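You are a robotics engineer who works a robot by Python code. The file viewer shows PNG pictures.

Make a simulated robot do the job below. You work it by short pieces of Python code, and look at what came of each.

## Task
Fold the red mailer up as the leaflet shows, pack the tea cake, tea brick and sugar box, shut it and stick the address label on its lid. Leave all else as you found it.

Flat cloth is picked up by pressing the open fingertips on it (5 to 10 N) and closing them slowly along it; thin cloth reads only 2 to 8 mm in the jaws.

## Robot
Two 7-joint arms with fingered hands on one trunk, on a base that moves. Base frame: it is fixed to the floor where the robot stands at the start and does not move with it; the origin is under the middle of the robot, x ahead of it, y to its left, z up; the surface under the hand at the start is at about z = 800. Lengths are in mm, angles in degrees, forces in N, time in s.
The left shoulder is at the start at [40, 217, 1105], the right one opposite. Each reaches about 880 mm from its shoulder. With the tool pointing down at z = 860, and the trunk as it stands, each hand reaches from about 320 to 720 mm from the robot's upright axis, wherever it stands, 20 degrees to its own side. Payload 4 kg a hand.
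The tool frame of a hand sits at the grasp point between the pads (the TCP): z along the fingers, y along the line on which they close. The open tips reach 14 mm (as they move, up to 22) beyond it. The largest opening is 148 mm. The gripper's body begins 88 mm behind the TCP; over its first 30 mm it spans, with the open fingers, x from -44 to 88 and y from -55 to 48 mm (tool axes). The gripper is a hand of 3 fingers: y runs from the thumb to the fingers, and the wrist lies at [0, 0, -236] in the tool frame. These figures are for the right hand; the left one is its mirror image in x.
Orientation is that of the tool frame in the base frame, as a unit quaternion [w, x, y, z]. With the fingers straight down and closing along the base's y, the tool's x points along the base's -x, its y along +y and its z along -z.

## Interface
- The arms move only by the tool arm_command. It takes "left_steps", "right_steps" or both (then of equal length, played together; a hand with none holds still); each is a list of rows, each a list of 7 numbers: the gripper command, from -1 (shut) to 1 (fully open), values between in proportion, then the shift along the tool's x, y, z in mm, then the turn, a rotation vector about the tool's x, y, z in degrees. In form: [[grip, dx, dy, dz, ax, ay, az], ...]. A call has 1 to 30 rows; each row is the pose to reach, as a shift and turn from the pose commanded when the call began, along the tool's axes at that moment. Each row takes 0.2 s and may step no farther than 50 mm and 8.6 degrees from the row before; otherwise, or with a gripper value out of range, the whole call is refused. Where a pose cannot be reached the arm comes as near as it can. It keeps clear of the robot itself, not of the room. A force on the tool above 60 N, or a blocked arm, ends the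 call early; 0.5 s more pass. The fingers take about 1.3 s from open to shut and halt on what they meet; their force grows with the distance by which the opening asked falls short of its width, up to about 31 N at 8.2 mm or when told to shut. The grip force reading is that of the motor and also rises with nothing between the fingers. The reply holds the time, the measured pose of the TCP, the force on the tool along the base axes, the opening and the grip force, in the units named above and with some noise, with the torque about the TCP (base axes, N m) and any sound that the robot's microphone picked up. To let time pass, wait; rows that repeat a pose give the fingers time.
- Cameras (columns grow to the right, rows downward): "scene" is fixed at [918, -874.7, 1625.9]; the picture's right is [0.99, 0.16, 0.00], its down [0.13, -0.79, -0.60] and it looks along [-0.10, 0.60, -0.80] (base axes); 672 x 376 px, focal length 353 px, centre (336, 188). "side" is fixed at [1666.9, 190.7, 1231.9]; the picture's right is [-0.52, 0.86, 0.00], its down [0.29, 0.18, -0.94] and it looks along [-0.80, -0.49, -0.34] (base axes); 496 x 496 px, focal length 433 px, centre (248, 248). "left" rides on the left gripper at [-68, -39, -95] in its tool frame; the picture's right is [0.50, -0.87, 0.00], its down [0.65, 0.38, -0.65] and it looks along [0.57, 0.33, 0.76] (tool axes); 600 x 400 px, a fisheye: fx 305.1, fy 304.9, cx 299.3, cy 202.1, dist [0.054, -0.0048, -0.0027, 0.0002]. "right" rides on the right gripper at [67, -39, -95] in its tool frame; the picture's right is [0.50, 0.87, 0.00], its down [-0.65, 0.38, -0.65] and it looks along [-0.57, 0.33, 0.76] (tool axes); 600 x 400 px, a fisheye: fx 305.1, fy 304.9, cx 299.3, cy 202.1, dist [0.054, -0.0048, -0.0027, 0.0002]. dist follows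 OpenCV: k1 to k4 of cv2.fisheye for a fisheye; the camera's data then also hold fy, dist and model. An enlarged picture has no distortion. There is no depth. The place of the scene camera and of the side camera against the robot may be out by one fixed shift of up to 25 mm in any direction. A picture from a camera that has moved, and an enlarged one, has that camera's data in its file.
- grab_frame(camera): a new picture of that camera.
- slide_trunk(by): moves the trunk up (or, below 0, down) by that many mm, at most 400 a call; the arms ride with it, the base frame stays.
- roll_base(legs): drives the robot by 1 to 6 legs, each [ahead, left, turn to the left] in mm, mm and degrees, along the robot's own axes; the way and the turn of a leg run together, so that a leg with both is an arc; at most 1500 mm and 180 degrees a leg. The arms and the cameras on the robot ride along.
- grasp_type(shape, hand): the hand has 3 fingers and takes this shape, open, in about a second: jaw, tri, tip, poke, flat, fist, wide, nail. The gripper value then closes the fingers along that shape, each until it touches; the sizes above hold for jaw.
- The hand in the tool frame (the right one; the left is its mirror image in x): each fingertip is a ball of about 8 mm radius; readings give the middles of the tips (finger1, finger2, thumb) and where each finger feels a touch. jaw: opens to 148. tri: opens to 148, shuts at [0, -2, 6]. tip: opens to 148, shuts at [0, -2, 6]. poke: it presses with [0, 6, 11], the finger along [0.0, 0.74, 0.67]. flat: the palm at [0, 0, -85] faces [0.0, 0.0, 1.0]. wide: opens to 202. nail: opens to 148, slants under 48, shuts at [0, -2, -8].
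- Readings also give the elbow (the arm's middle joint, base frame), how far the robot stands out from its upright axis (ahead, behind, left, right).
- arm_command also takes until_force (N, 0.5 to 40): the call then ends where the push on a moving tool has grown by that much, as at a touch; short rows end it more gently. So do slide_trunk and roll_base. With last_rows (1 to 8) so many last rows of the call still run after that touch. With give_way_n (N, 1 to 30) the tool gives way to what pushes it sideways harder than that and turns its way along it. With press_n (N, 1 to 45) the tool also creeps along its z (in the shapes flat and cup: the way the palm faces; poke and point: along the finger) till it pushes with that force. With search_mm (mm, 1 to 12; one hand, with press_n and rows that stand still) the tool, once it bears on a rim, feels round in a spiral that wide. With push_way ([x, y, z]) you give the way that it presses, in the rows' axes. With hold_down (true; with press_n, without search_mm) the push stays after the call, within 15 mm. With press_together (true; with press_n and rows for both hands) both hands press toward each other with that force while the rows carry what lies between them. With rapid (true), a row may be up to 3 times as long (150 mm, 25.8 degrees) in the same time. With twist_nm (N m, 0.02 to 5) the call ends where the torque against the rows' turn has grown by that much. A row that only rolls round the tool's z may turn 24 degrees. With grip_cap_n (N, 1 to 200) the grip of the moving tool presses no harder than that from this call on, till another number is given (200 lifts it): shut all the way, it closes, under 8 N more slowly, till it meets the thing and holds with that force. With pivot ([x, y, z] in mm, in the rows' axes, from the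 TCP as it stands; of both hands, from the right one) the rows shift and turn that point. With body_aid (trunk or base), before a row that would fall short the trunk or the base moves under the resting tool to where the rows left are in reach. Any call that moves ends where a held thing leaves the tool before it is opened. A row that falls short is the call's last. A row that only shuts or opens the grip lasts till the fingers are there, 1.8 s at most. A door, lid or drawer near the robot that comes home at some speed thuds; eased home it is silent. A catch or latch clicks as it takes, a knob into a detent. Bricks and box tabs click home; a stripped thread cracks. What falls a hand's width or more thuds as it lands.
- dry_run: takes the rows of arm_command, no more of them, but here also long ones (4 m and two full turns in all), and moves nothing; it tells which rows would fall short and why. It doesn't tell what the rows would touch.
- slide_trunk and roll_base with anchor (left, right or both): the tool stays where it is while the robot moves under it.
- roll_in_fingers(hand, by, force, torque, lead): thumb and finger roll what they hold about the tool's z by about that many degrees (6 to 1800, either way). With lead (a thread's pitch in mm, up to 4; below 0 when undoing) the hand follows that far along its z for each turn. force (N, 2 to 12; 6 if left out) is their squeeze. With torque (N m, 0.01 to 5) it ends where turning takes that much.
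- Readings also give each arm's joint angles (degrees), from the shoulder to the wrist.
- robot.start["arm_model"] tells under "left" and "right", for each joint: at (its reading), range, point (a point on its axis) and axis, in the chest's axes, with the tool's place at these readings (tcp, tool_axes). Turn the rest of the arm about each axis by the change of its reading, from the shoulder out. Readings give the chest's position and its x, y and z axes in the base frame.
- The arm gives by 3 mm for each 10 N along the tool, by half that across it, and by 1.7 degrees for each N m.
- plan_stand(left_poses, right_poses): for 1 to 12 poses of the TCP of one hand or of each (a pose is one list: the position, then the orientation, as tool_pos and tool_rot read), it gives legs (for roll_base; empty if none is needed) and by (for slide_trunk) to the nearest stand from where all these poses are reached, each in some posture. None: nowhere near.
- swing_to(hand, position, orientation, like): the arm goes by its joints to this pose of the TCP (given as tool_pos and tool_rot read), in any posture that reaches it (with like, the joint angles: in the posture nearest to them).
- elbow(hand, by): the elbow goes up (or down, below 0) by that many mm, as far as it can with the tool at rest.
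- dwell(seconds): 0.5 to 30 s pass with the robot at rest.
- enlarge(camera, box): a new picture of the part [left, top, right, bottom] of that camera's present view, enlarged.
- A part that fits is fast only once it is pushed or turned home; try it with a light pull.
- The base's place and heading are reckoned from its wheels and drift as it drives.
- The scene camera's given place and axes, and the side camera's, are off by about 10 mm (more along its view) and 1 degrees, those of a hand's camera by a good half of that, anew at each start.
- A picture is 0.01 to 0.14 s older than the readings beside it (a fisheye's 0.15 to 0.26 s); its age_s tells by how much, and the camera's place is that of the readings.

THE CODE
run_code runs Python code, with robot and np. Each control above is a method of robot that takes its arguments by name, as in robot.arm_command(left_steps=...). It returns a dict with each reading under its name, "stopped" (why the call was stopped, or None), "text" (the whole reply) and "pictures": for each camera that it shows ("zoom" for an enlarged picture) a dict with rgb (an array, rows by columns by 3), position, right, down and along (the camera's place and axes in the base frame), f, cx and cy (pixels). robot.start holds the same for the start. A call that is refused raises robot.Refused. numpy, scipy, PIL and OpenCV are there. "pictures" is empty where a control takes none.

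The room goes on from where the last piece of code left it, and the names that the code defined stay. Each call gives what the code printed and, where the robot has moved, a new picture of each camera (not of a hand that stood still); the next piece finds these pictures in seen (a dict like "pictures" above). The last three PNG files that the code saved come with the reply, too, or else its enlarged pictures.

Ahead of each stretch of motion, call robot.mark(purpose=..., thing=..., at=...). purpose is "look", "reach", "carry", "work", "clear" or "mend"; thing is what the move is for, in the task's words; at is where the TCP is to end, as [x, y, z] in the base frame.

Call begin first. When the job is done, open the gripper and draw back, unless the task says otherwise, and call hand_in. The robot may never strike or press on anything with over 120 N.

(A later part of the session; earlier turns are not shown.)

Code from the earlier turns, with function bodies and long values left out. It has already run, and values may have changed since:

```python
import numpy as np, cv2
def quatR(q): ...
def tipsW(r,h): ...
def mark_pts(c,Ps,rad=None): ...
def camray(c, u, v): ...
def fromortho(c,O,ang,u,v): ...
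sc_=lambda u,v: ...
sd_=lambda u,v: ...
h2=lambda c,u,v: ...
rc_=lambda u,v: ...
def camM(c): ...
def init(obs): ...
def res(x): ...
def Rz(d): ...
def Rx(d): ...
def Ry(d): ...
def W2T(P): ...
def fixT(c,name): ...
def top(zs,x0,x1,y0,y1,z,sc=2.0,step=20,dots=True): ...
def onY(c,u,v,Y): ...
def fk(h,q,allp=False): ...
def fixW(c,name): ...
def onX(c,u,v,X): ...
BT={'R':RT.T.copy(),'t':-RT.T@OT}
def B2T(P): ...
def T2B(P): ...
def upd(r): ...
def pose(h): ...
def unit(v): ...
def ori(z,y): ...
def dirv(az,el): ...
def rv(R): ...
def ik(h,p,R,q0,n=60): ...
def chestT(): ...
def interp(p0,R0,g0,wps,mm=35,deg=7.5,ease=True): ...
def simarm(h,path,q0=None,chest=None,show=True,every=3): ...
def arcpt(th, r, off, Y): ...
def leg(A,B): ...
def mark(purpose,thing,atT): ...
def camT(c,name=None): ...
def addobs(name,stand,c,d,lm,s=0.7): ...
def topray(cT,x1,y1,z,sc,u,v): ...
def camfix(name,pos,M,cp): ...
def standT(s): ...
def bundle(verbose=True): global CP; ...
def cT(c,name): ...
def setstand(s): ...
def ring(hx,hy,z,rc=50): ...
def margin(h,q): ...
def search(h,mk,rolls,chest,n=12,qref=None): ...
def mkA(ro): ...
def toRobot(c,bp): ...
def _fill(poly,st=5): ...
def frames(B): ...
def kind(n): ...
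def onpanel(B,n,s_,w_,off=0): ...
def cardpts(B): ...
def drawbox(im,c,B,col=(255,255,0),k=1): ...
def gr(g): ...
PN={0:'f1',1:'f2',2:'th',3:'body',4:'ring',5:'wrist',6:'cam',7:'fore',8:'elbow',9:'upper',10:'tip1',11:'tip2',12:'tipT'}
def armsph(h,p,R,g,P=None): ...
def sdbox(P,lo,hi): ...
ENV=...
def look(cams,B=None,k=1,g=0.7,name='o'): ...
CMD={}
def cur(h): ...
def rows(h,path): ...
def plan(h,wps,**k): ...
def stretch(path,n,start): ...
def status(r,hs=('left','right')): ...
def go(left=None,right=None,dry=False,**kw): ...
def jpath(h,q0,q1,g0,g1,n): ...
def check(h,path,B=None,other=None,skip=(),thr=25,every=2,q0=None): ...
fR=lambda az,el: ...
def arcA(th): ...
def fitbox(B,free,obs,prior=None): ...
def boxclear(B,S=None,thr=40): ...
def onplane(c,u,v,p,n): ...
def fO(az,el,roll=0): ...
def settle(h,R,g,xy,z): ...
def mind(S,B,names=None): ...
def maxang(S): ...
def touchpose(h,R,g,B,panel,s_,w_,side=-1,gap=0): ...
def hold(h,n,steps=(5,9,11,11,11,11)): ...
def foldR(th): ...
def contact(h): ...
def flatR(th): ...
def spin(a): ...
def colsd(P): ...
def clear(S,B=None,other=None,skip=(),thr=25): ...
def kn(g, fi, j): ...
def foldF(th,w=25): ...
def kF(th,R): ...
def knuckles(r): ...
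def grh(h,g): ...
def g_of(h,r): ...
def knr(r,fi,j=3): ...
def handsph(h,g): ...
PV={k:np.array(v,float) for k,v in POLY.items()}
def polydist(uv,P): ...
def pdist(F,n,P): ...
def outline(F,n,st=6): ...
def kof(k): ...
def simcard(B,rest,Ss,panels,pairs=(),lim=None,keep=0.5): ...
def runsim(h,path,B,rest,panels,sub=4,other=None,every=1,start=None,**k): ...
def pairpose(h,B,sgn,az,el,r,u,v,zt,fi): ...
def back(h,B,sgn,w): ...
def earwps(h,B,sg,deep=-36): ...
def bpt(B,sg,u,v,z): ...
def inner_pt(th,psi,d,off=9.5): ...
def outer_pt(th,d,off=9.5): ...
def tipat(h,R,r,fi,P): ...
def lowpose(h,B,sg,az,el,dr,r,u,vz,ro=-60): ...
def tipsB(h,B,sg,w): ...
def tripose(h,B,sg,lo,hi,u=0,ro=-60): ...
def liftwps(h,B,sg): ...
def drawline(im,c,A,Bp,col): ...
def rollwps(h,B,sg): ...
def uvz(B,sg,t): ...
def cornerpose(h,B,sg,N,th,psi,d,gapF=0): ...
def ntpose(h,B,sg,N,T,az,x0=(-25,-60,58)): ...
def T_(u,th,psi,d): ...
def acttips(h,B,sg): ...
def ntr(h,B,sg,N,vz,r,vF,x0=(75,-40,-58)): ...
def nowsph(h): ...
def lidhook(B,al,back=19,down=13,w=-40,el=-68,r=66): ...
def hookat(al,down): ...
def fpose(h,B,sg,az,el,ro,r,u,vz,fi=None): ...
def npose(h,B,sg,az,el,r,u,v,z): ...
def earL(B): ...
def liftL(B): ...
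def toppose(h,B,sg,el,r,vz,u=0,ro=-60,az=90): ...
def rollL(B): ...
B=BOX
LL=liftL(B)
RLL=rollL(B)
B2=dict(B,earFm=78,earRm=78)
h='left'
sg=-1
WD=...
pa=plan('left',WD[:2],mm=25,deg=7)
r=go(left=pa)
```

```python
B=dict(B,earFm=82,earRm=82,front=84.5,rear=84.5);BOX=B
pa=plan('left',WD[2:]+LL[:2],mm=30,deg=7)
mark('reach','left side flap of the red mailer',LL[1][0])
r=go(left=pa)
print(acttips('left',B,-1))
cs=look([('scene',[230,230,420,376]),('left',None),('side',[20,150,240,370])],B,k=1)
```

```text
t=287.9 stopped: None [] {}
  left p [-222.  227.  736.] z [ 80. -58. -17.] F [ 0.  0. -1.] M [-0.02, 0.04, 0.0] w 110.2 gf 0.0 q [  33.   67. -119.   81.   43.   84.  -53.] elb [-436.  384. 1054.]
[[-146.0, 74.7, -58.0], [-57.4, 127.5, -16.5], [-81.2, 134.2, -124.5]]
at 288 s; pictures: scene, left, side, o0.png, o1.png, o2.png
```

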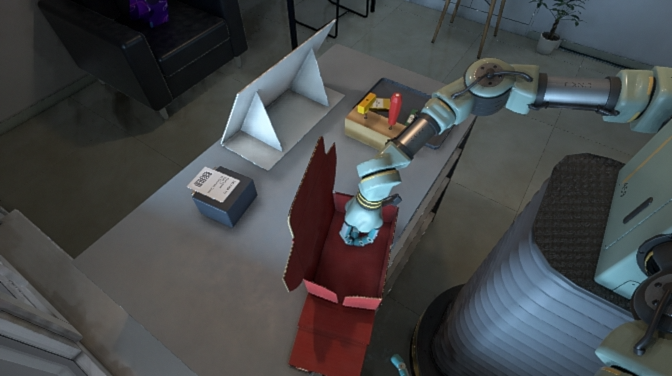

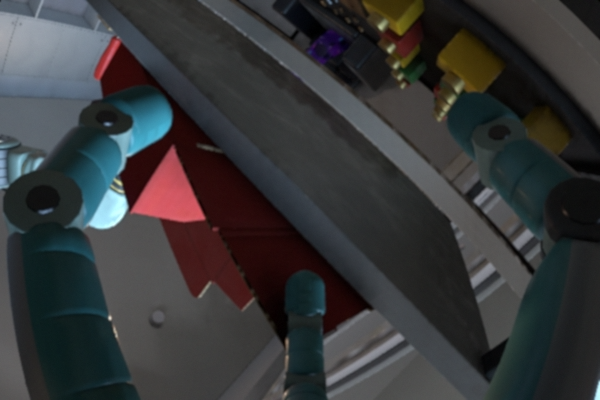

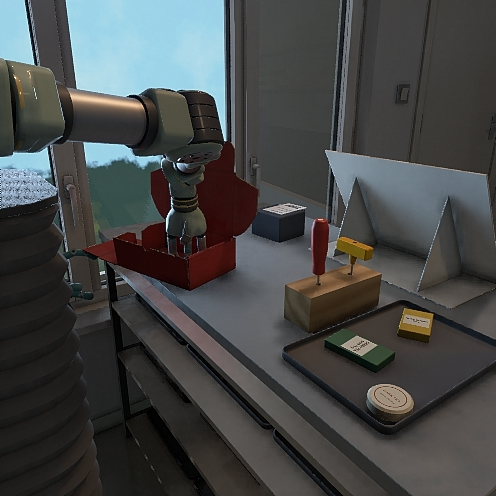

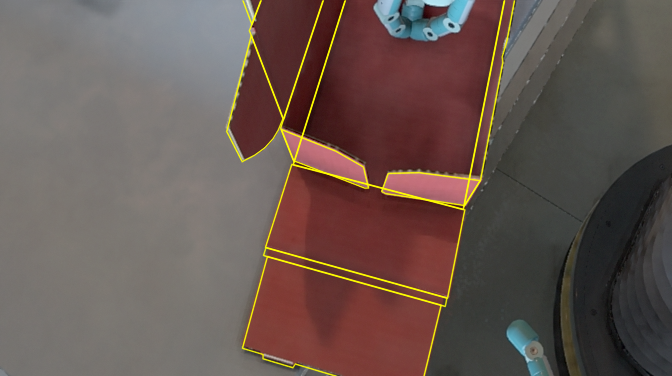

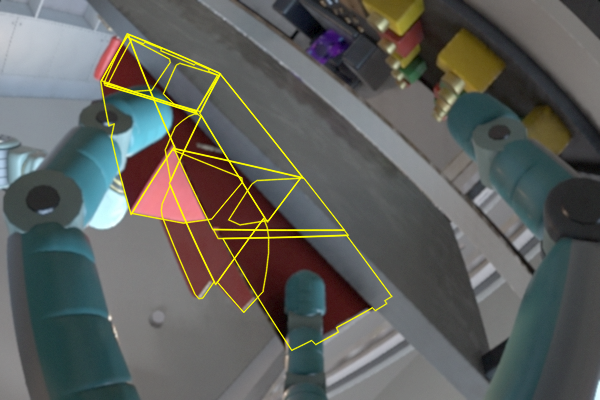

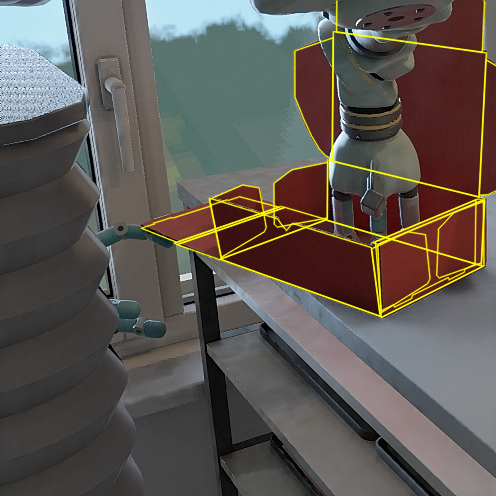

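```python
pa=plan('left',LL[2:],mm=16,deg=5)
print(len(pa))
bs=runsim('left',pa,B,dict(sidem=0,s1m=0,s2m=0),['sidem','stripm','innerm'],every=1)
o=check('left',pa,bs,nowsph('right'),every=2,thr=12,skip=('sidem','stripm','innerm'))
```

```text
17
0 [-223.  231.  746.] r64 {'sidem': 0, 's1m': 3, 's2m': 4} innerm/f1(74,74,-1)
1 [-222.  234.  761.] r64 {'sidem': 4, 's1m': 6, 's2m': 7} innerm/tip1(48,56,-1)
2 [-221.  236.  777.] r64 {'sidem': 10, 's1m': 6, 's2m': 7} innerm/tip1(49,56,-1)
3 [-219.  238.  792.] r64 {'sidem': 17, 's1m': 8, 's2m': 8} innerm/tip1(50,54,-1)
4 [-216.  239.  808.] r64 {'sidem': 22, 's1m': 10, 's2m': 10} innerm/tip1(52,53,-1)
5 [-212.  239.  822.] r64 {'sidem': 27, 's1m': 12, 's2m': 12} innerm/tip1(55,51,-1)
6 [-205.  237.  836.] r64 {'sidem': 31, 's1m': 15, 's2m': 14} innerm/tip1(58,48,-1)
7 [-198.  234.  848.] r64 {'sidem': 35, 's1m': 18, 's2m': 16} innerm/tip1(60,45,-1)
8 [-189.  231.  858.] r64 {'sidem': 38, 's1m': 20, 's2m': 19} innerm/tip1(63,41,-1)
9 [-179.  227.  865.] r65 {'sidem': 40, 's1m': 22, 's2m': 21} innerm/tip1(66,36,-1)
10 [-168.  224.  872.] r65 {'sidem': 42, 's1m': 24, 's2m': 23} innerm/tip1(68,30,-1)
11 [-156.  219.  877.] r65 {'sidem': 44, 's1m': 27, 's2m': 26} innerm/tip1(71,24,-1)
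12 [-142.  214.  881.] r66 {'sidem': 25, 's1m': 15, 's2m': 15}
13 [-128.  207.  884.] r66 {'sidem': -27, 's1m': 77, 's2m': 38} innerm/tip2(81,74,+1)
14 [-118.  197.  886.] r66 {'sidem': -26, 's1m': 71, 's2m': 54} innerm/tipT(79,-47,-1)
15 [-109.  184.  887.] r66 {'sidem': -20, 's1m': 75, 's2m': 60} innerm/tipT(77,-51,-1)
16 [-106.  178.  888.] r66 {'sidem': 1, 's1m': 73, 's2m': 62} innerm/tip2(56,61,-1)
0 [-223.  231.  746.] [  35.   69. -119.   83.   43.   81.  -53.] elb [-442.  395. 1066.]  
2 [-221.  236.  777.] [  40.   76. -120.   91.   43.   72.  -53.] elb [-455.  410. 1102.]  
4 [-216.  239.  808.] [  47.   82. -119.   97.   39.   60.  -49.] elb [-474.  421. 1139.]  
6 [-205.  237.  836.] [  55.   87. -117.  101.   30.   48.  -40.] elb [-492.  426. 1164.]  
8 [-189.  231.  858.] [  60.   89. -114.  102.   14.   41.  -26.] elb [-497.  427. 1174.]  
10 [-168.  224.  872.] [  65.   87. -110.   99.   -4.   43.  -14.] elb [-483.  426. 1172.]  
12 [-142.  214.  881.] [  69.   83. -109.   94.  -17.   50.  -10.] elb [-453.  421. 1165.]  
14 [-118.  197.  886.] [  72.   77. -108.   89.  -24.   56.   -9.] elb [-420.  413. 1158.]  
16 [-106.  178.  888.] [  73.   74. -108.   88.  -26.   56.   -9.] elb [-401.  407. 1154.]
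at 288 s; pictures: none, as the robot has not moved
```

```python
pa=plan('left',LL[2:5],mm=18,deg=5)
mark('work','left side wall of the red mailer',LL[4][0])
r=go(left=pa)
print(acttips('left',B,-1))
B3=dict(B,sidem=52)
cs=look([('scene',[230,230,420,376]),('left',None),('side',[20,130,240,350])],B3,k=1)
```

```text
t=290.2 stopped: None [] {'left_touch': [None, [56.4, 37.6, 13.8], None]}
  left p [-195.  233.  851.] z [ 63. -67. -39.] F [-1.  1. -1.] M [0.01, 0.02, -0.02] w 112.1 gf 0.1 q [  58.   89. -114.  103.   22.   42.  -34.] elb [-495.  422. 1174.]
[[-127.8, 89.6, 31.5], [-43.9, 93.5, 105.2], [-34.9, 143.1, 6.0]]
at 290 s; pictures: scene, left, side, o0.png, o1.png, o2.png
```

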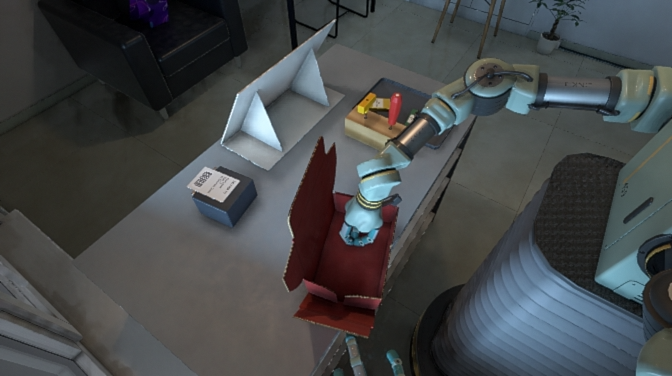

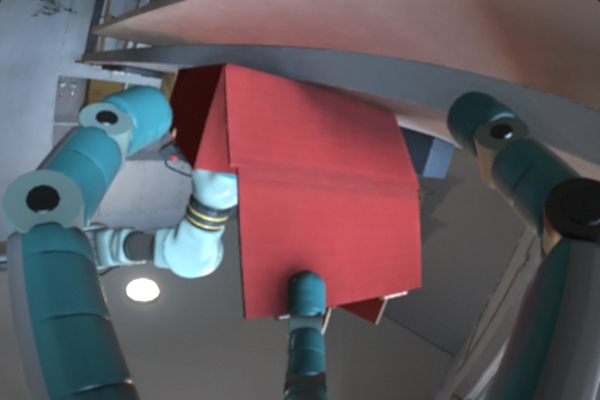

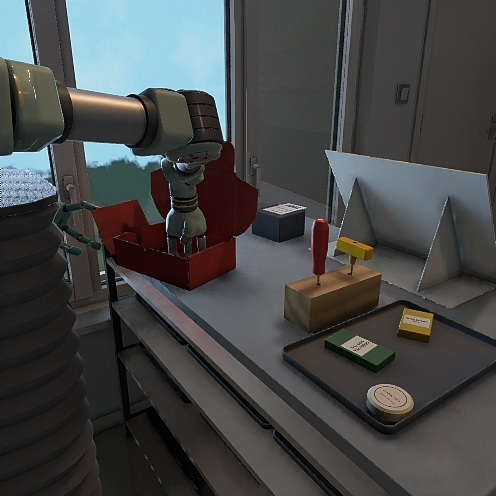

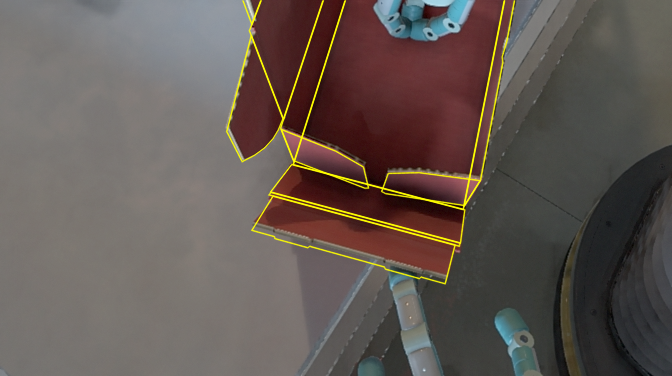

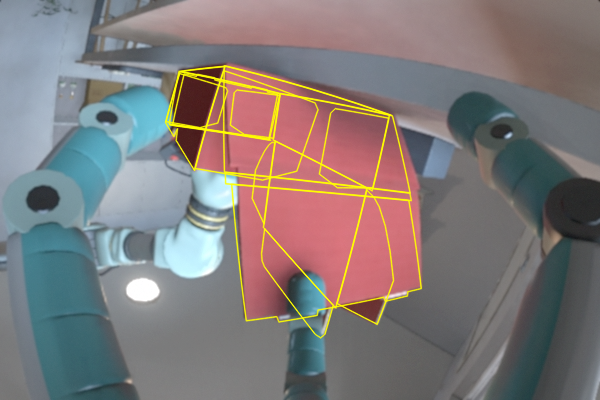

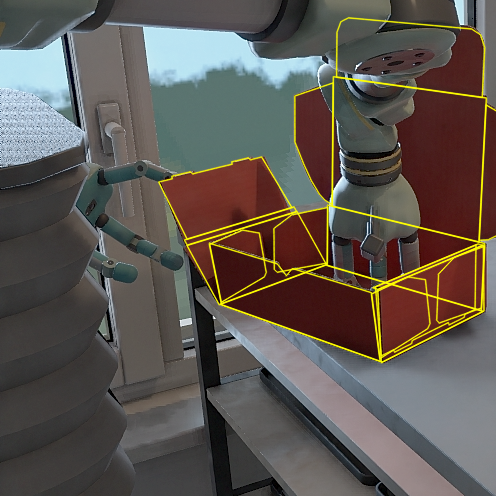

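```python
L2=[fpose(h,B,sg,76,-26,-53,65,-28,outer_pt(68,137)),
    fpose(h,B,sg,86,-27,-59,66,-10,outer_pt(82,138)),
    fpose(h,B,sg,90,-27,-60,66,-4,inner_pt(88,15,57))]
pa=plan('left',L2,mm=16,deg=5)
mark('work','left side wall of the red mailer',L2[-1][0])
r=go(left=pa)
print(acttips('left',B,-1))
B3=dict(B,sidem=84,s1m=13,s2m=13,earFm=86,earRm=86)
cs=look([('scene',[230,230,420,376]),('left',None),('side',[40,130,260,350])],B3,k=1)
```

```text
t=292.5 stopped: None [] {'left_touch': [None, [60.5, 38.2, 15.0], None]}
  left p [-106.  178.  884.] z [ 29. -84. -45.] F [-0.  1.  1.] M [-0.08, -0.05, -0.03] w 116.9 gf 0.0 q [  73.   74. -110.   88.  -24.   56.  -11.] elb [-400.  401. 1157.]
[[-59.9, 42.4, 51.5], [-3.8, -3.4, 139.6], [53.6, 43.1, 51.7]]
at 293 s; pictures: scene, left, side, o0.png, o1.png, o2.png
```

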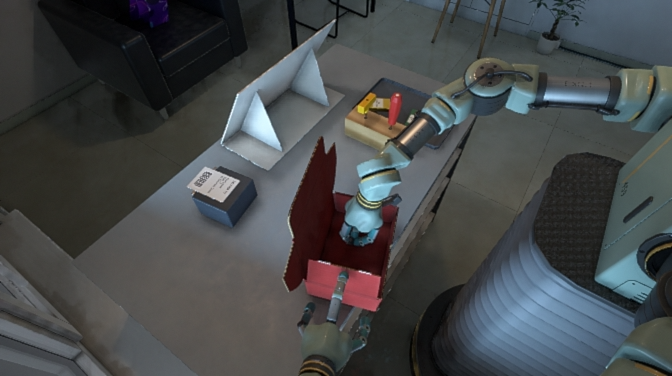

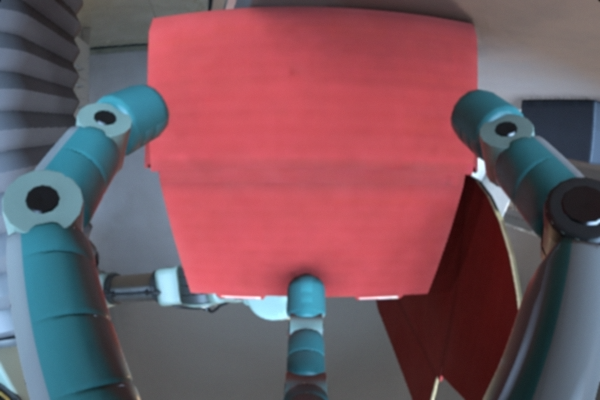

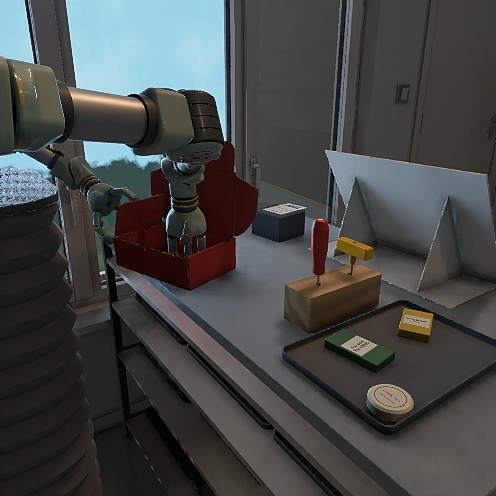

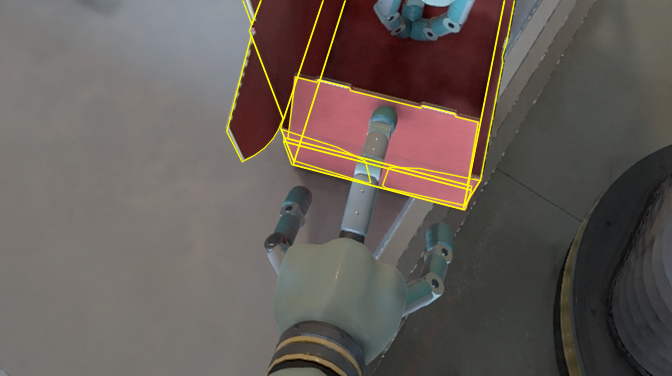

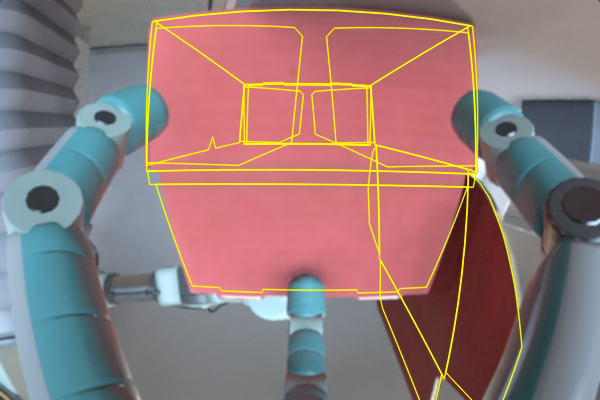

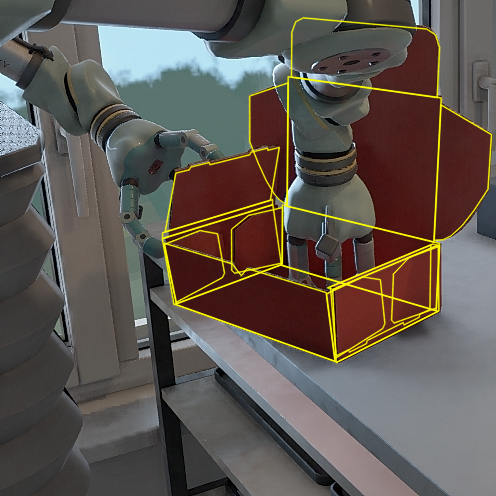

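```python
RLL=rollL(B)
pa=plan('left',RLL,mm=9,deg=5)
print(len(pa))
o=check('left',pa,dict(B,sidem=90,s1m=60,s2m=60,earFm=90,earRm=90),nowsph('right'),every=2,thr=14,skip=('sidem','stripm','innerm'))
```

```text
18
0 [-104.  173.  885.] [  73.   74. -110.   88.  -24.   55.  -10.] elb [-396.  405. 1156.]  
2 [-99. 157. 884.] [  73.   72. -110.   89.  -24.   52.   -8.] elb [-389.  402. 1154.]  
4 [-94. 144. 873.] [  75.   71. -111.   91.  -26.   47.   -3.] elb [-378.  398. 1154.]  earFm/tip2:2 earRm/tipT:2
6 [-94. 143. 869.] [  85.   70. -120.   96.  -38.   40.   15.] elb [-369.  396. 1176.]  earFm/tip2:6 earRm/tipT:6
8 [-93. 142. 864.] [  96.   66. -131.  100.  -52.   36.   33.] elb [-350.  388. 1202.]  earRm/tipT:8 earFm/tip2:9
10 [-93. 140. 855.] [ 104.   60. -141.  102.  -64.   33.   51.] elb [-320.  370. 1230.]  earRm/tipT:8 earFm/tip2:8
12 [-93. 140. 846.] [ 107.   54. -144.  104.  -79.   36.   69.] elb [-293.  349. 1246.]  earFm/tip2:7 earRm/tipT:7
14 [-93. 140. 837.] [ 107.   48. -144.  104.  -91.   42.   82.] elb [-266.  325. 1254.]  earFm/tip2:3 earRm/tipT:4
16 [-95. 145. 831.] [ 106.   43. -145.  104.  -98.   50.   88.] elb [-242.  299. 1259.]  earRm/tipT:3 earFm/tip2:3
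17 [-95. 147. 830.] [ 106.   42. -145.  103. -100.   52.   89.] elb [-238.  294. 1260.]  earFm/tip2:3 earRm/tipT:3 base/tip1:13
at 293 s; pictures: none, as the robot has not moved
```

```python
pa=plan('left',RLL[:5],mm=8,deg=4.5)
mark('work','left inner panel of the red mailer',RLL[4][0])
r=go(left=pa)
print(acttips('left',B,-1))
B3=dict(B,sidem=88,s1m=60,s2m=60,earFm=89,earRm=89)
cs=look([('scene',[230,230,420,376]),('left',None),('right',None)],B3,k=1)
```

```text
t=296.1 stopped: None [] {'left_touch': [None, [43.2, 25.3, 10.3], None]}
  left p [-92. 139. 847.] z [ 13. -37. -92.] F [-0. -2.  2.] M [-0.06, -0.05, -0.02] w 80.9 gf 0.0 q [  97.   62. -126.  105.  -91.   46.   70.] elb [-320.  369. 1208.]
[[-42.2, 9.3, 31.2], [-3.9, -60.4, 61.8], [37.7, 11.7, 30.8]]
at 296 s; pictures: scene, left, side, o0.png, o1.png, o2.png
```

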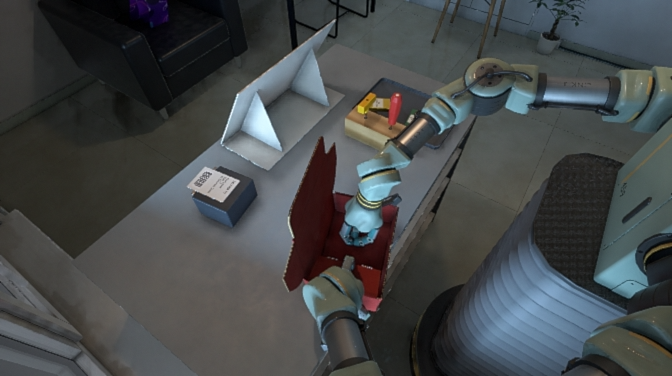

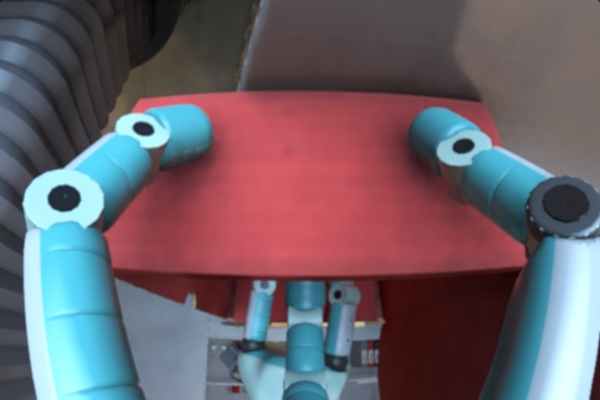

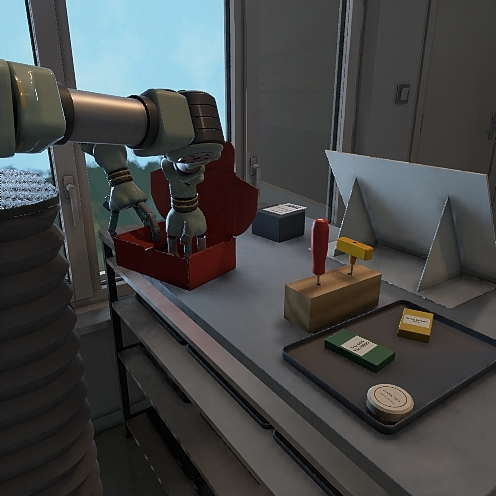

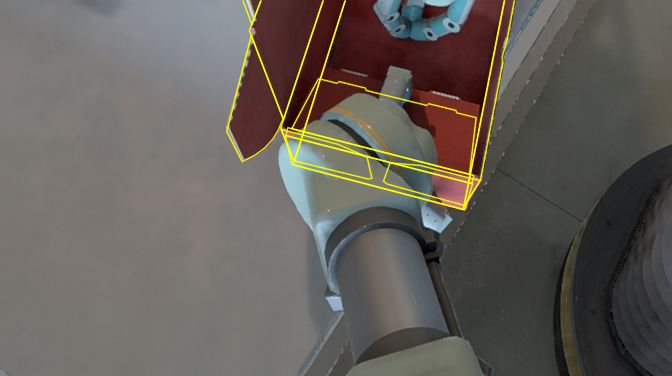

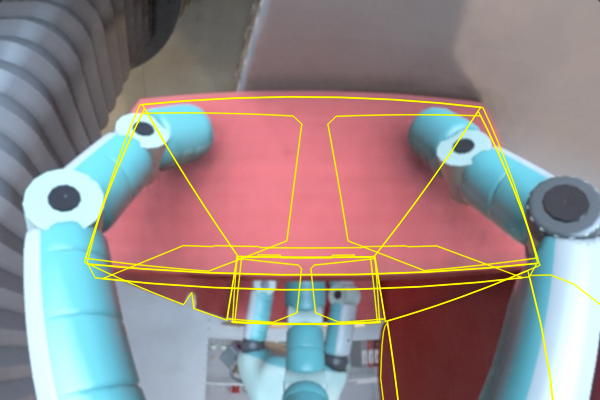

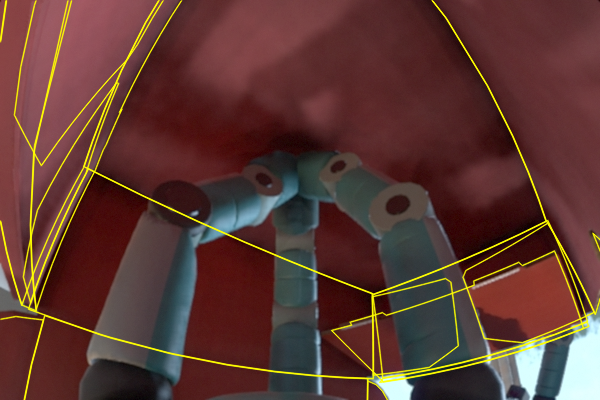

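```python
print(CMD.get('left',[None])[0],pose('left')[0])
CMD.pop('left',None)
pa=stretch(plan('left',RLL[5:7],mm=8,deg=4.5),13,cur('left'))
mark('work','left inner panel of the red mailer',RLL[6][0])
r=go(left=pa,grip_cap_n=14)
print(acttips('left',B,-1))
B3=dict(B,sidem=90,s1m=80,s2m=80,earFm=90,earRm=90)
cs=look([('left',None),('right',None),('scene',[230,230,420,376])],B3,k=1)
```

```text
[-93. 140. 847.] [-92. 139. 847.]
t=299.4 stopped: None [] {'left_touch': [[-10.9, 9.6, 3.7], [17.9, 10.5, 6.3], [5.8, -18.5, 5.4]]}
  left p [-95. 144. 831.] z [  4. -12. -99.] F [-1.  2.  2.] M [0.05, 0.01, -0.02] w 35.1 gf 3.0 q [  97.   53. -126.  105. -108.   62.   82.] elb [-277.  338. 1212.]
[[-19.2, 6.9, 25.2], [-3.6, -29.5, 27.9], [14.8, 7.6, 24.3]]
at 300 s; pictures: scene, left, side, o0.png, o1.png, o2.png
```

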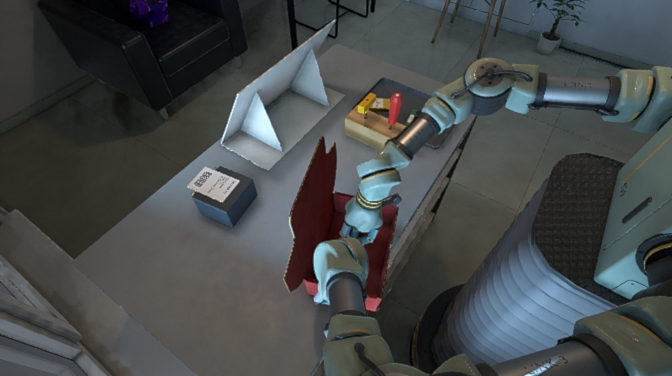

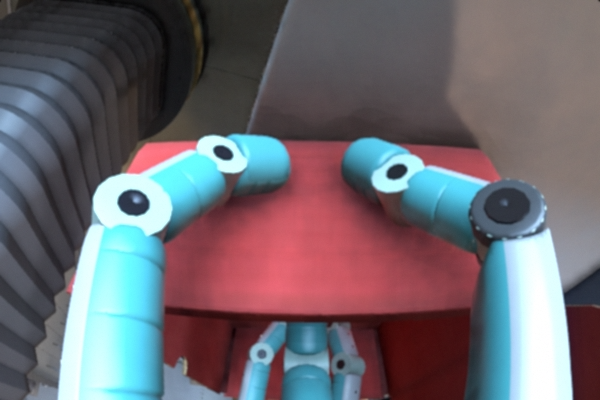

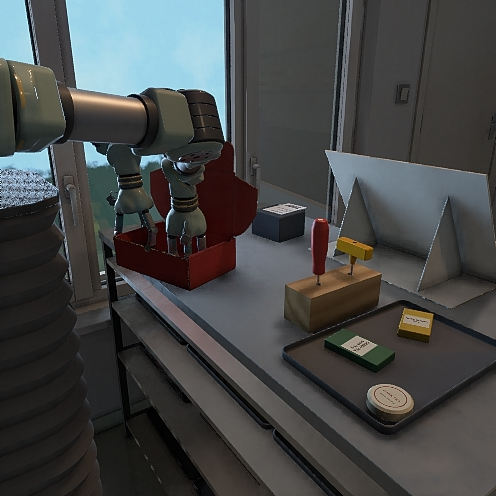

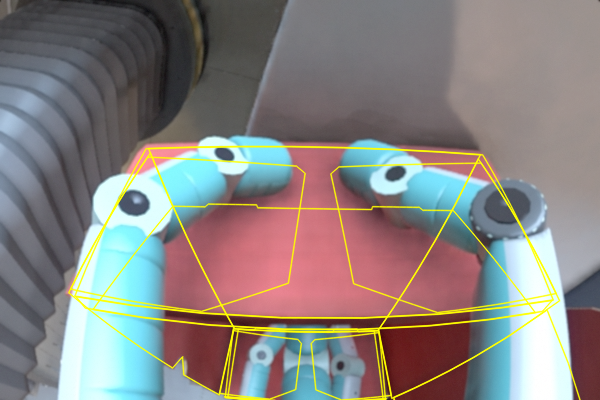

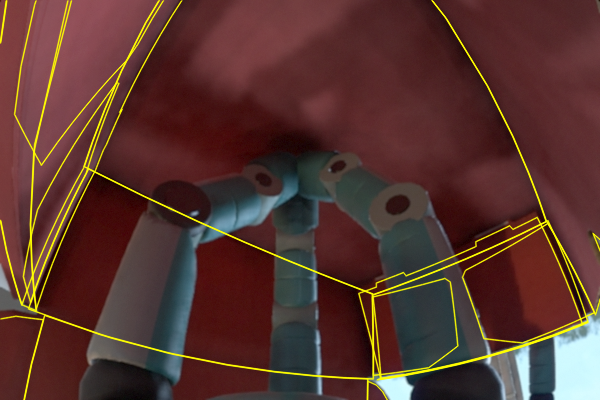

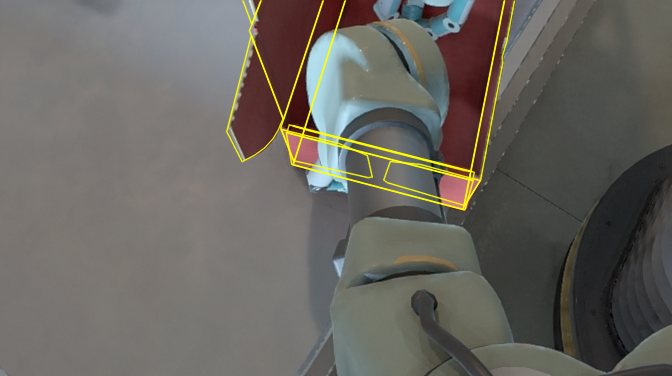

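```python
w=tripose(h,B,sg,np.array([7.5,25.5]),np.array([-18.5,26.0]),-4)
print(w[0],pose('left')[0],tipsB(h,B,sg,w))
pa=[(p,R,-1) for p,R,g in stretch(plan('left',[w],mm=3,deg=2),6,cur('left'))]
pa+= [pa[-1]]*2
mark('work','left inner panel of the red mailer',w[0])
r=go(left=pa,grip_cap_n=16)
print(acttips('left',B,-1))
B3=dict(B,sidem=90,s1m=90,s2m=90,earFm=90,earRm=90)
cs=look([('left',None),('right',[400,150,600,400])],None,k=1,g=0.55)
```

```text
[-95. 146. 833.] [-95. 144. 831.] (-4 -18 26) (-19 8 26) (11 8 26)
t=301.6 stopped: None [] {'left_touch': [[-4.6, 2.1, 1.2], [18.2, 9.5, 5.1], [5.1, -13.5, 2.9]]}
  left p [-95. 146. 835.] z [   0.   -2. -100.] F [2. 1. 1.] M [-0.19, -0.07, 0.11] w 28.5 gf 16.0 q [  97.   50. -126.  105. -112.   69.   84.] elb [-262.  324. 1218.]
[[-8.9, 7.0, 32.2], [-4.1, -25.6, 29.3], [9.7, 6.8, 29.7]]
at 302 s; pictures: scene, left, side, o0.png, o1.png
```

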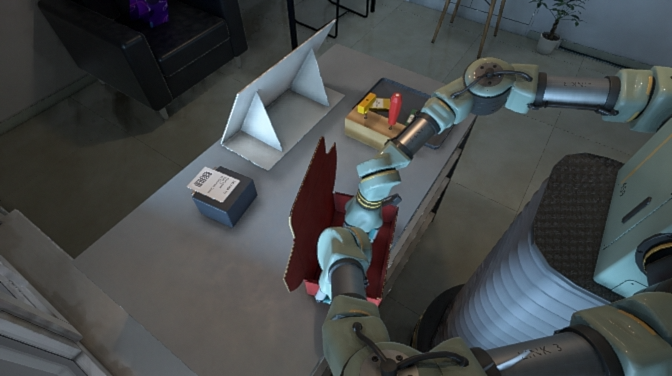

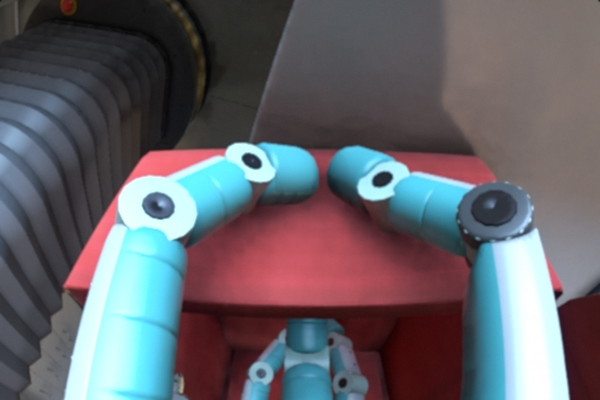

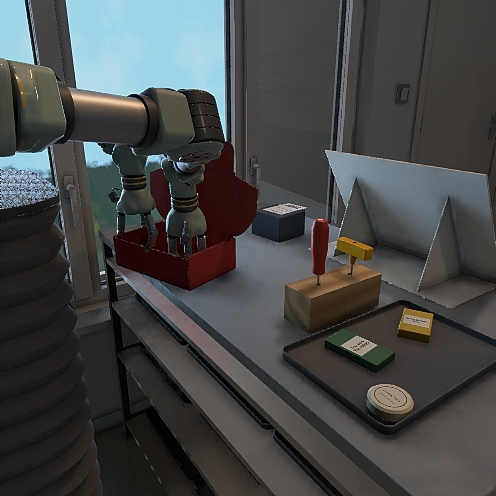

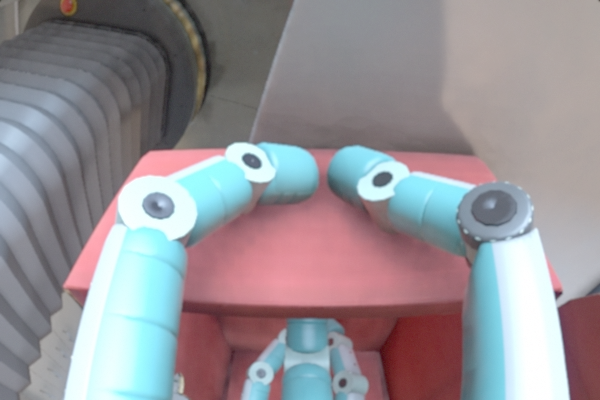

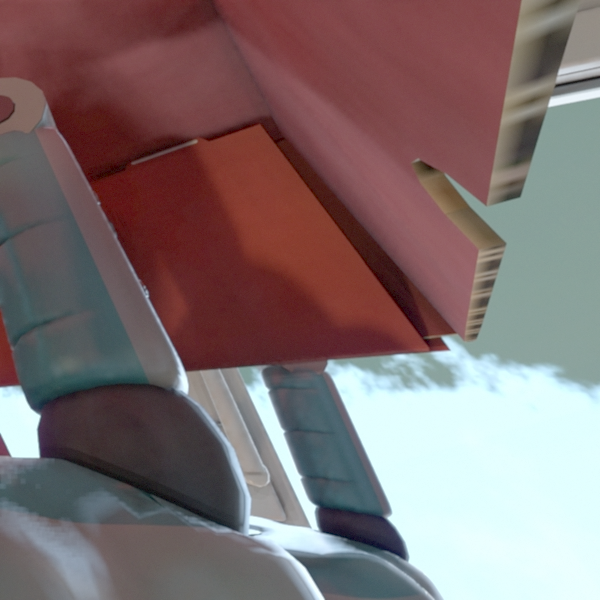

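```python
p,R,g=cur('left')
o_,ex,ey,ez=frames(B)['base']; vout=-ey
w=(p+vout*1.0+[0,0,0.5],R,-1)
r=go(left=[w]*6,grip_cap_n=26)
print(acttips('left',B,-1))
cs=look([('left',None),('right',[400,150,600,400])],None,k=1,g=0.55)
```

```text
t=302.9 stopped: None [] {'left_touch': [None, [7.2, 3.5, 2.5], None]}
  left p [-96. 148. 833.] z [  -0.   -2. -100.] F [0. 2. 2.] M [0.0, 0.01, 0.09] w 20.1 gf 25.6 q [  97.   50. -126.  105. -112.   69.   84.] elb [-262.  324. 1218.]
[[-4.5, 6.9, 32.5], [-4.0, -13.3, 29.3], [4.8, 5.8, 28.6]]
at 303 s; pictures: scene, left, side, o0.png, o1.png
```

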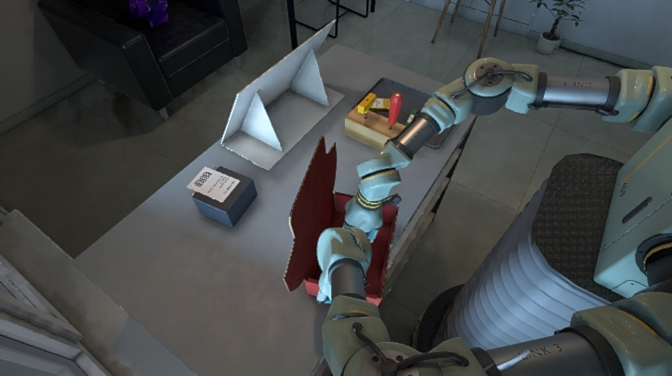

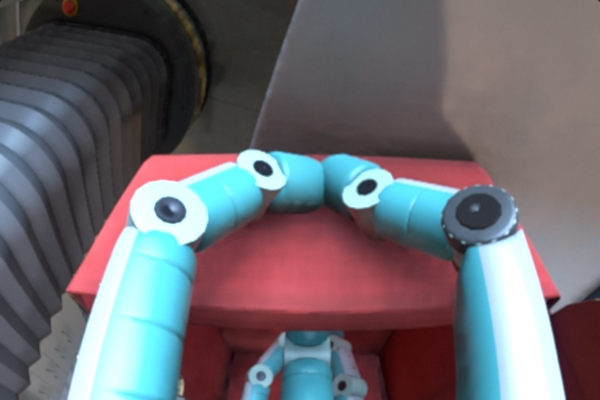

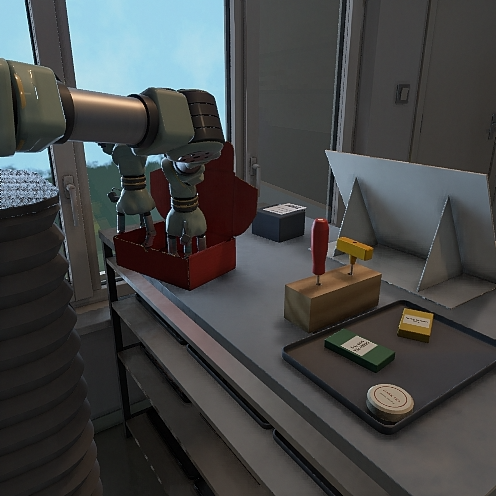

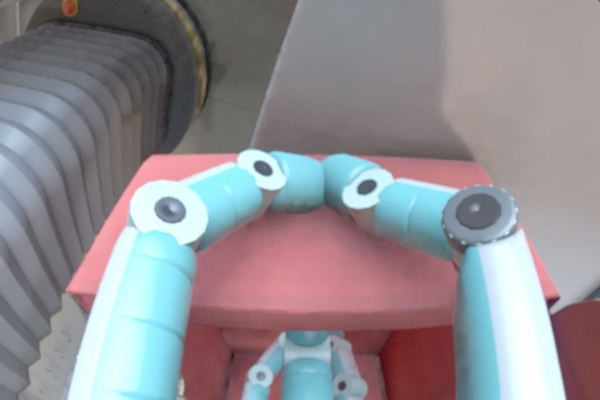

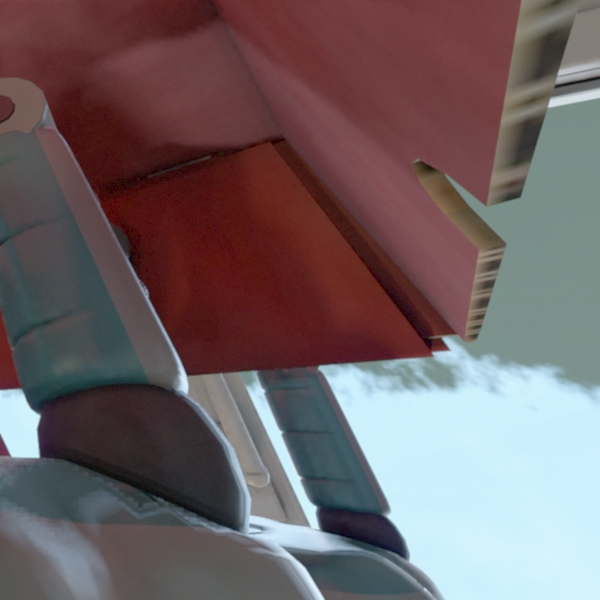

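```python
p,R,g=cur('left')
r=go(left=[(p+[0,0,-1.0],R,-1)]+[(p+[0,0,-2],R,-1)]*5,grip_cap_n=7)
print(acttips('left',B,-1))
cs=look([('left',None),('right',[400,180,560,340])],None,k=1,g=0.5)
```

```text
t=304.7 stopped: None [] {'left_touch': [[-2.1, -1.5, 3.1], [9.4, 5.2, 4.3], [1.9, -6.8, 4.2]], 'heard': 'click, click'}
  left p [-96. 148. 833.] z [   0.   -2. -100.] F [1. 4. 6.] M [-0.02, -0.05, 0.04] w 15.7 gf 7.1 q [  97.   50. -126.  105. -112.   69.   84.] elb [-262.  324. 1218.]
[[-6.4, 8.2, 30.3], [-4.5, -14.4, 27.7], [6.0, 7.2, 27.4]]
at 305 s; pictures: scene, left, side, o0.png, o1.png
```

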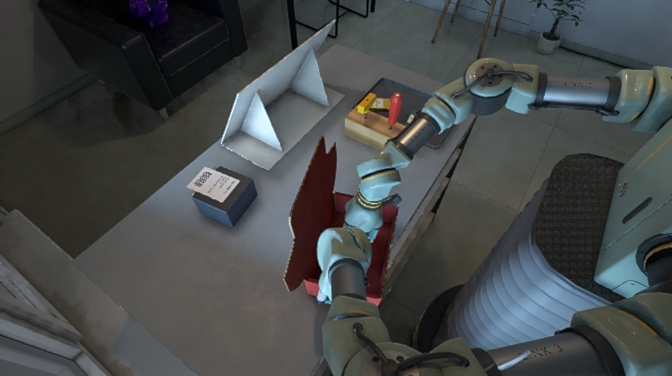

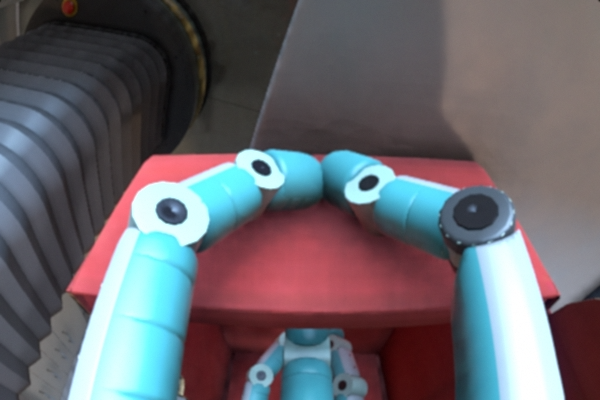

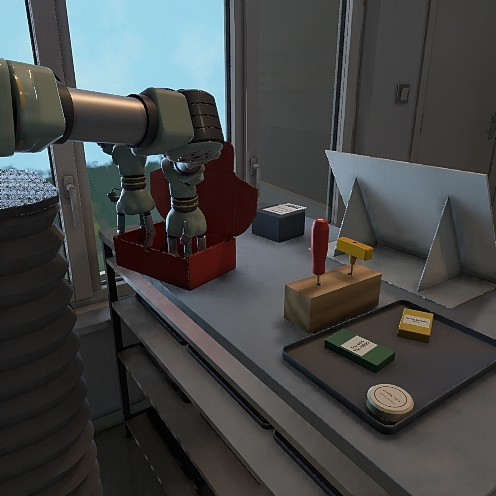

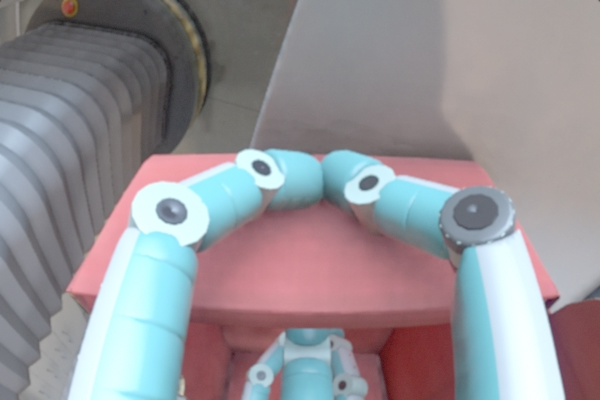

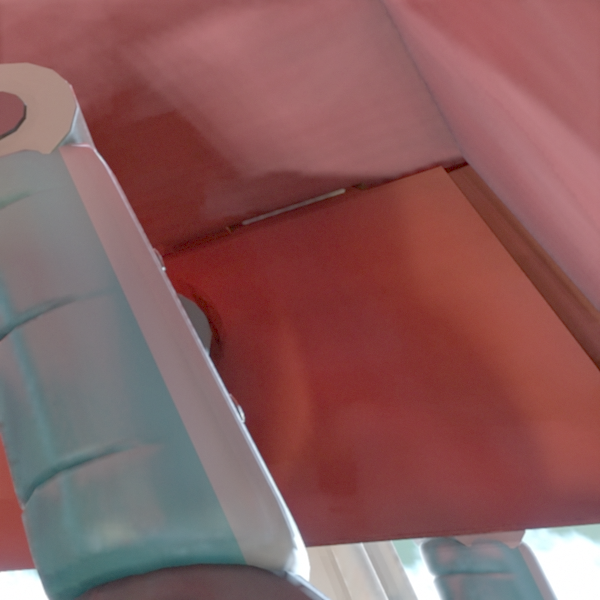

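```python
B=dict(B,sidem=90,s1m=90,s2m=90,earFm=90,earRm=90,front=88,rear=88);BOX=B
cs=look([('side',[305,295,455,445]),('scene',[350,60,470,150])],None,k=2,g=0.6)
print(ENV); print(BT); print(PN)
```

```text
{'table': ([-122, -735, 765], [512, 430, 800.0]), 'shelves': ([-125, -735, 0], [512, 430, 650]), 'block': ([8, -385, 800], [200, -312, 872]), 'red': ([42, -363, 870], [74, -331, 997]), 'yel': ([135, -390, 870], [160, -310, 938]), 'disp': ([255, 22, 800], [385, 150, 877]), 'leaflet': ([338, -476, 800], [495, -58, 1064]), 'window': ([-2000, 575, 0], [2000, 700, 2500]), 'sill': ([-2000, 440, 0], [2000, 700, 500]), 'tray': ([-75, -632, 800], [245, -397, 818]), 'handle': ([-185, 520, 800], [-130, 700, 960])}
{'R': array([[-1.,  0.,  0.],
       [-0., -1.,  0.],
       [ 0.,  0.,  1.]]), 't': array([919.,  20.,   0.])}
{0: 'f1', 1: 'f2', 2: 'th', 3: 'body', 4: 'ring', 5: 'wrist', 6: 'cam', 7: 'fore', 8: 'elbow', 9: 'upper', 10: 'tip1', 11: 'tip2', 12: 'tipT'}
at 305 s; pictures: o0.png, o1.png
```

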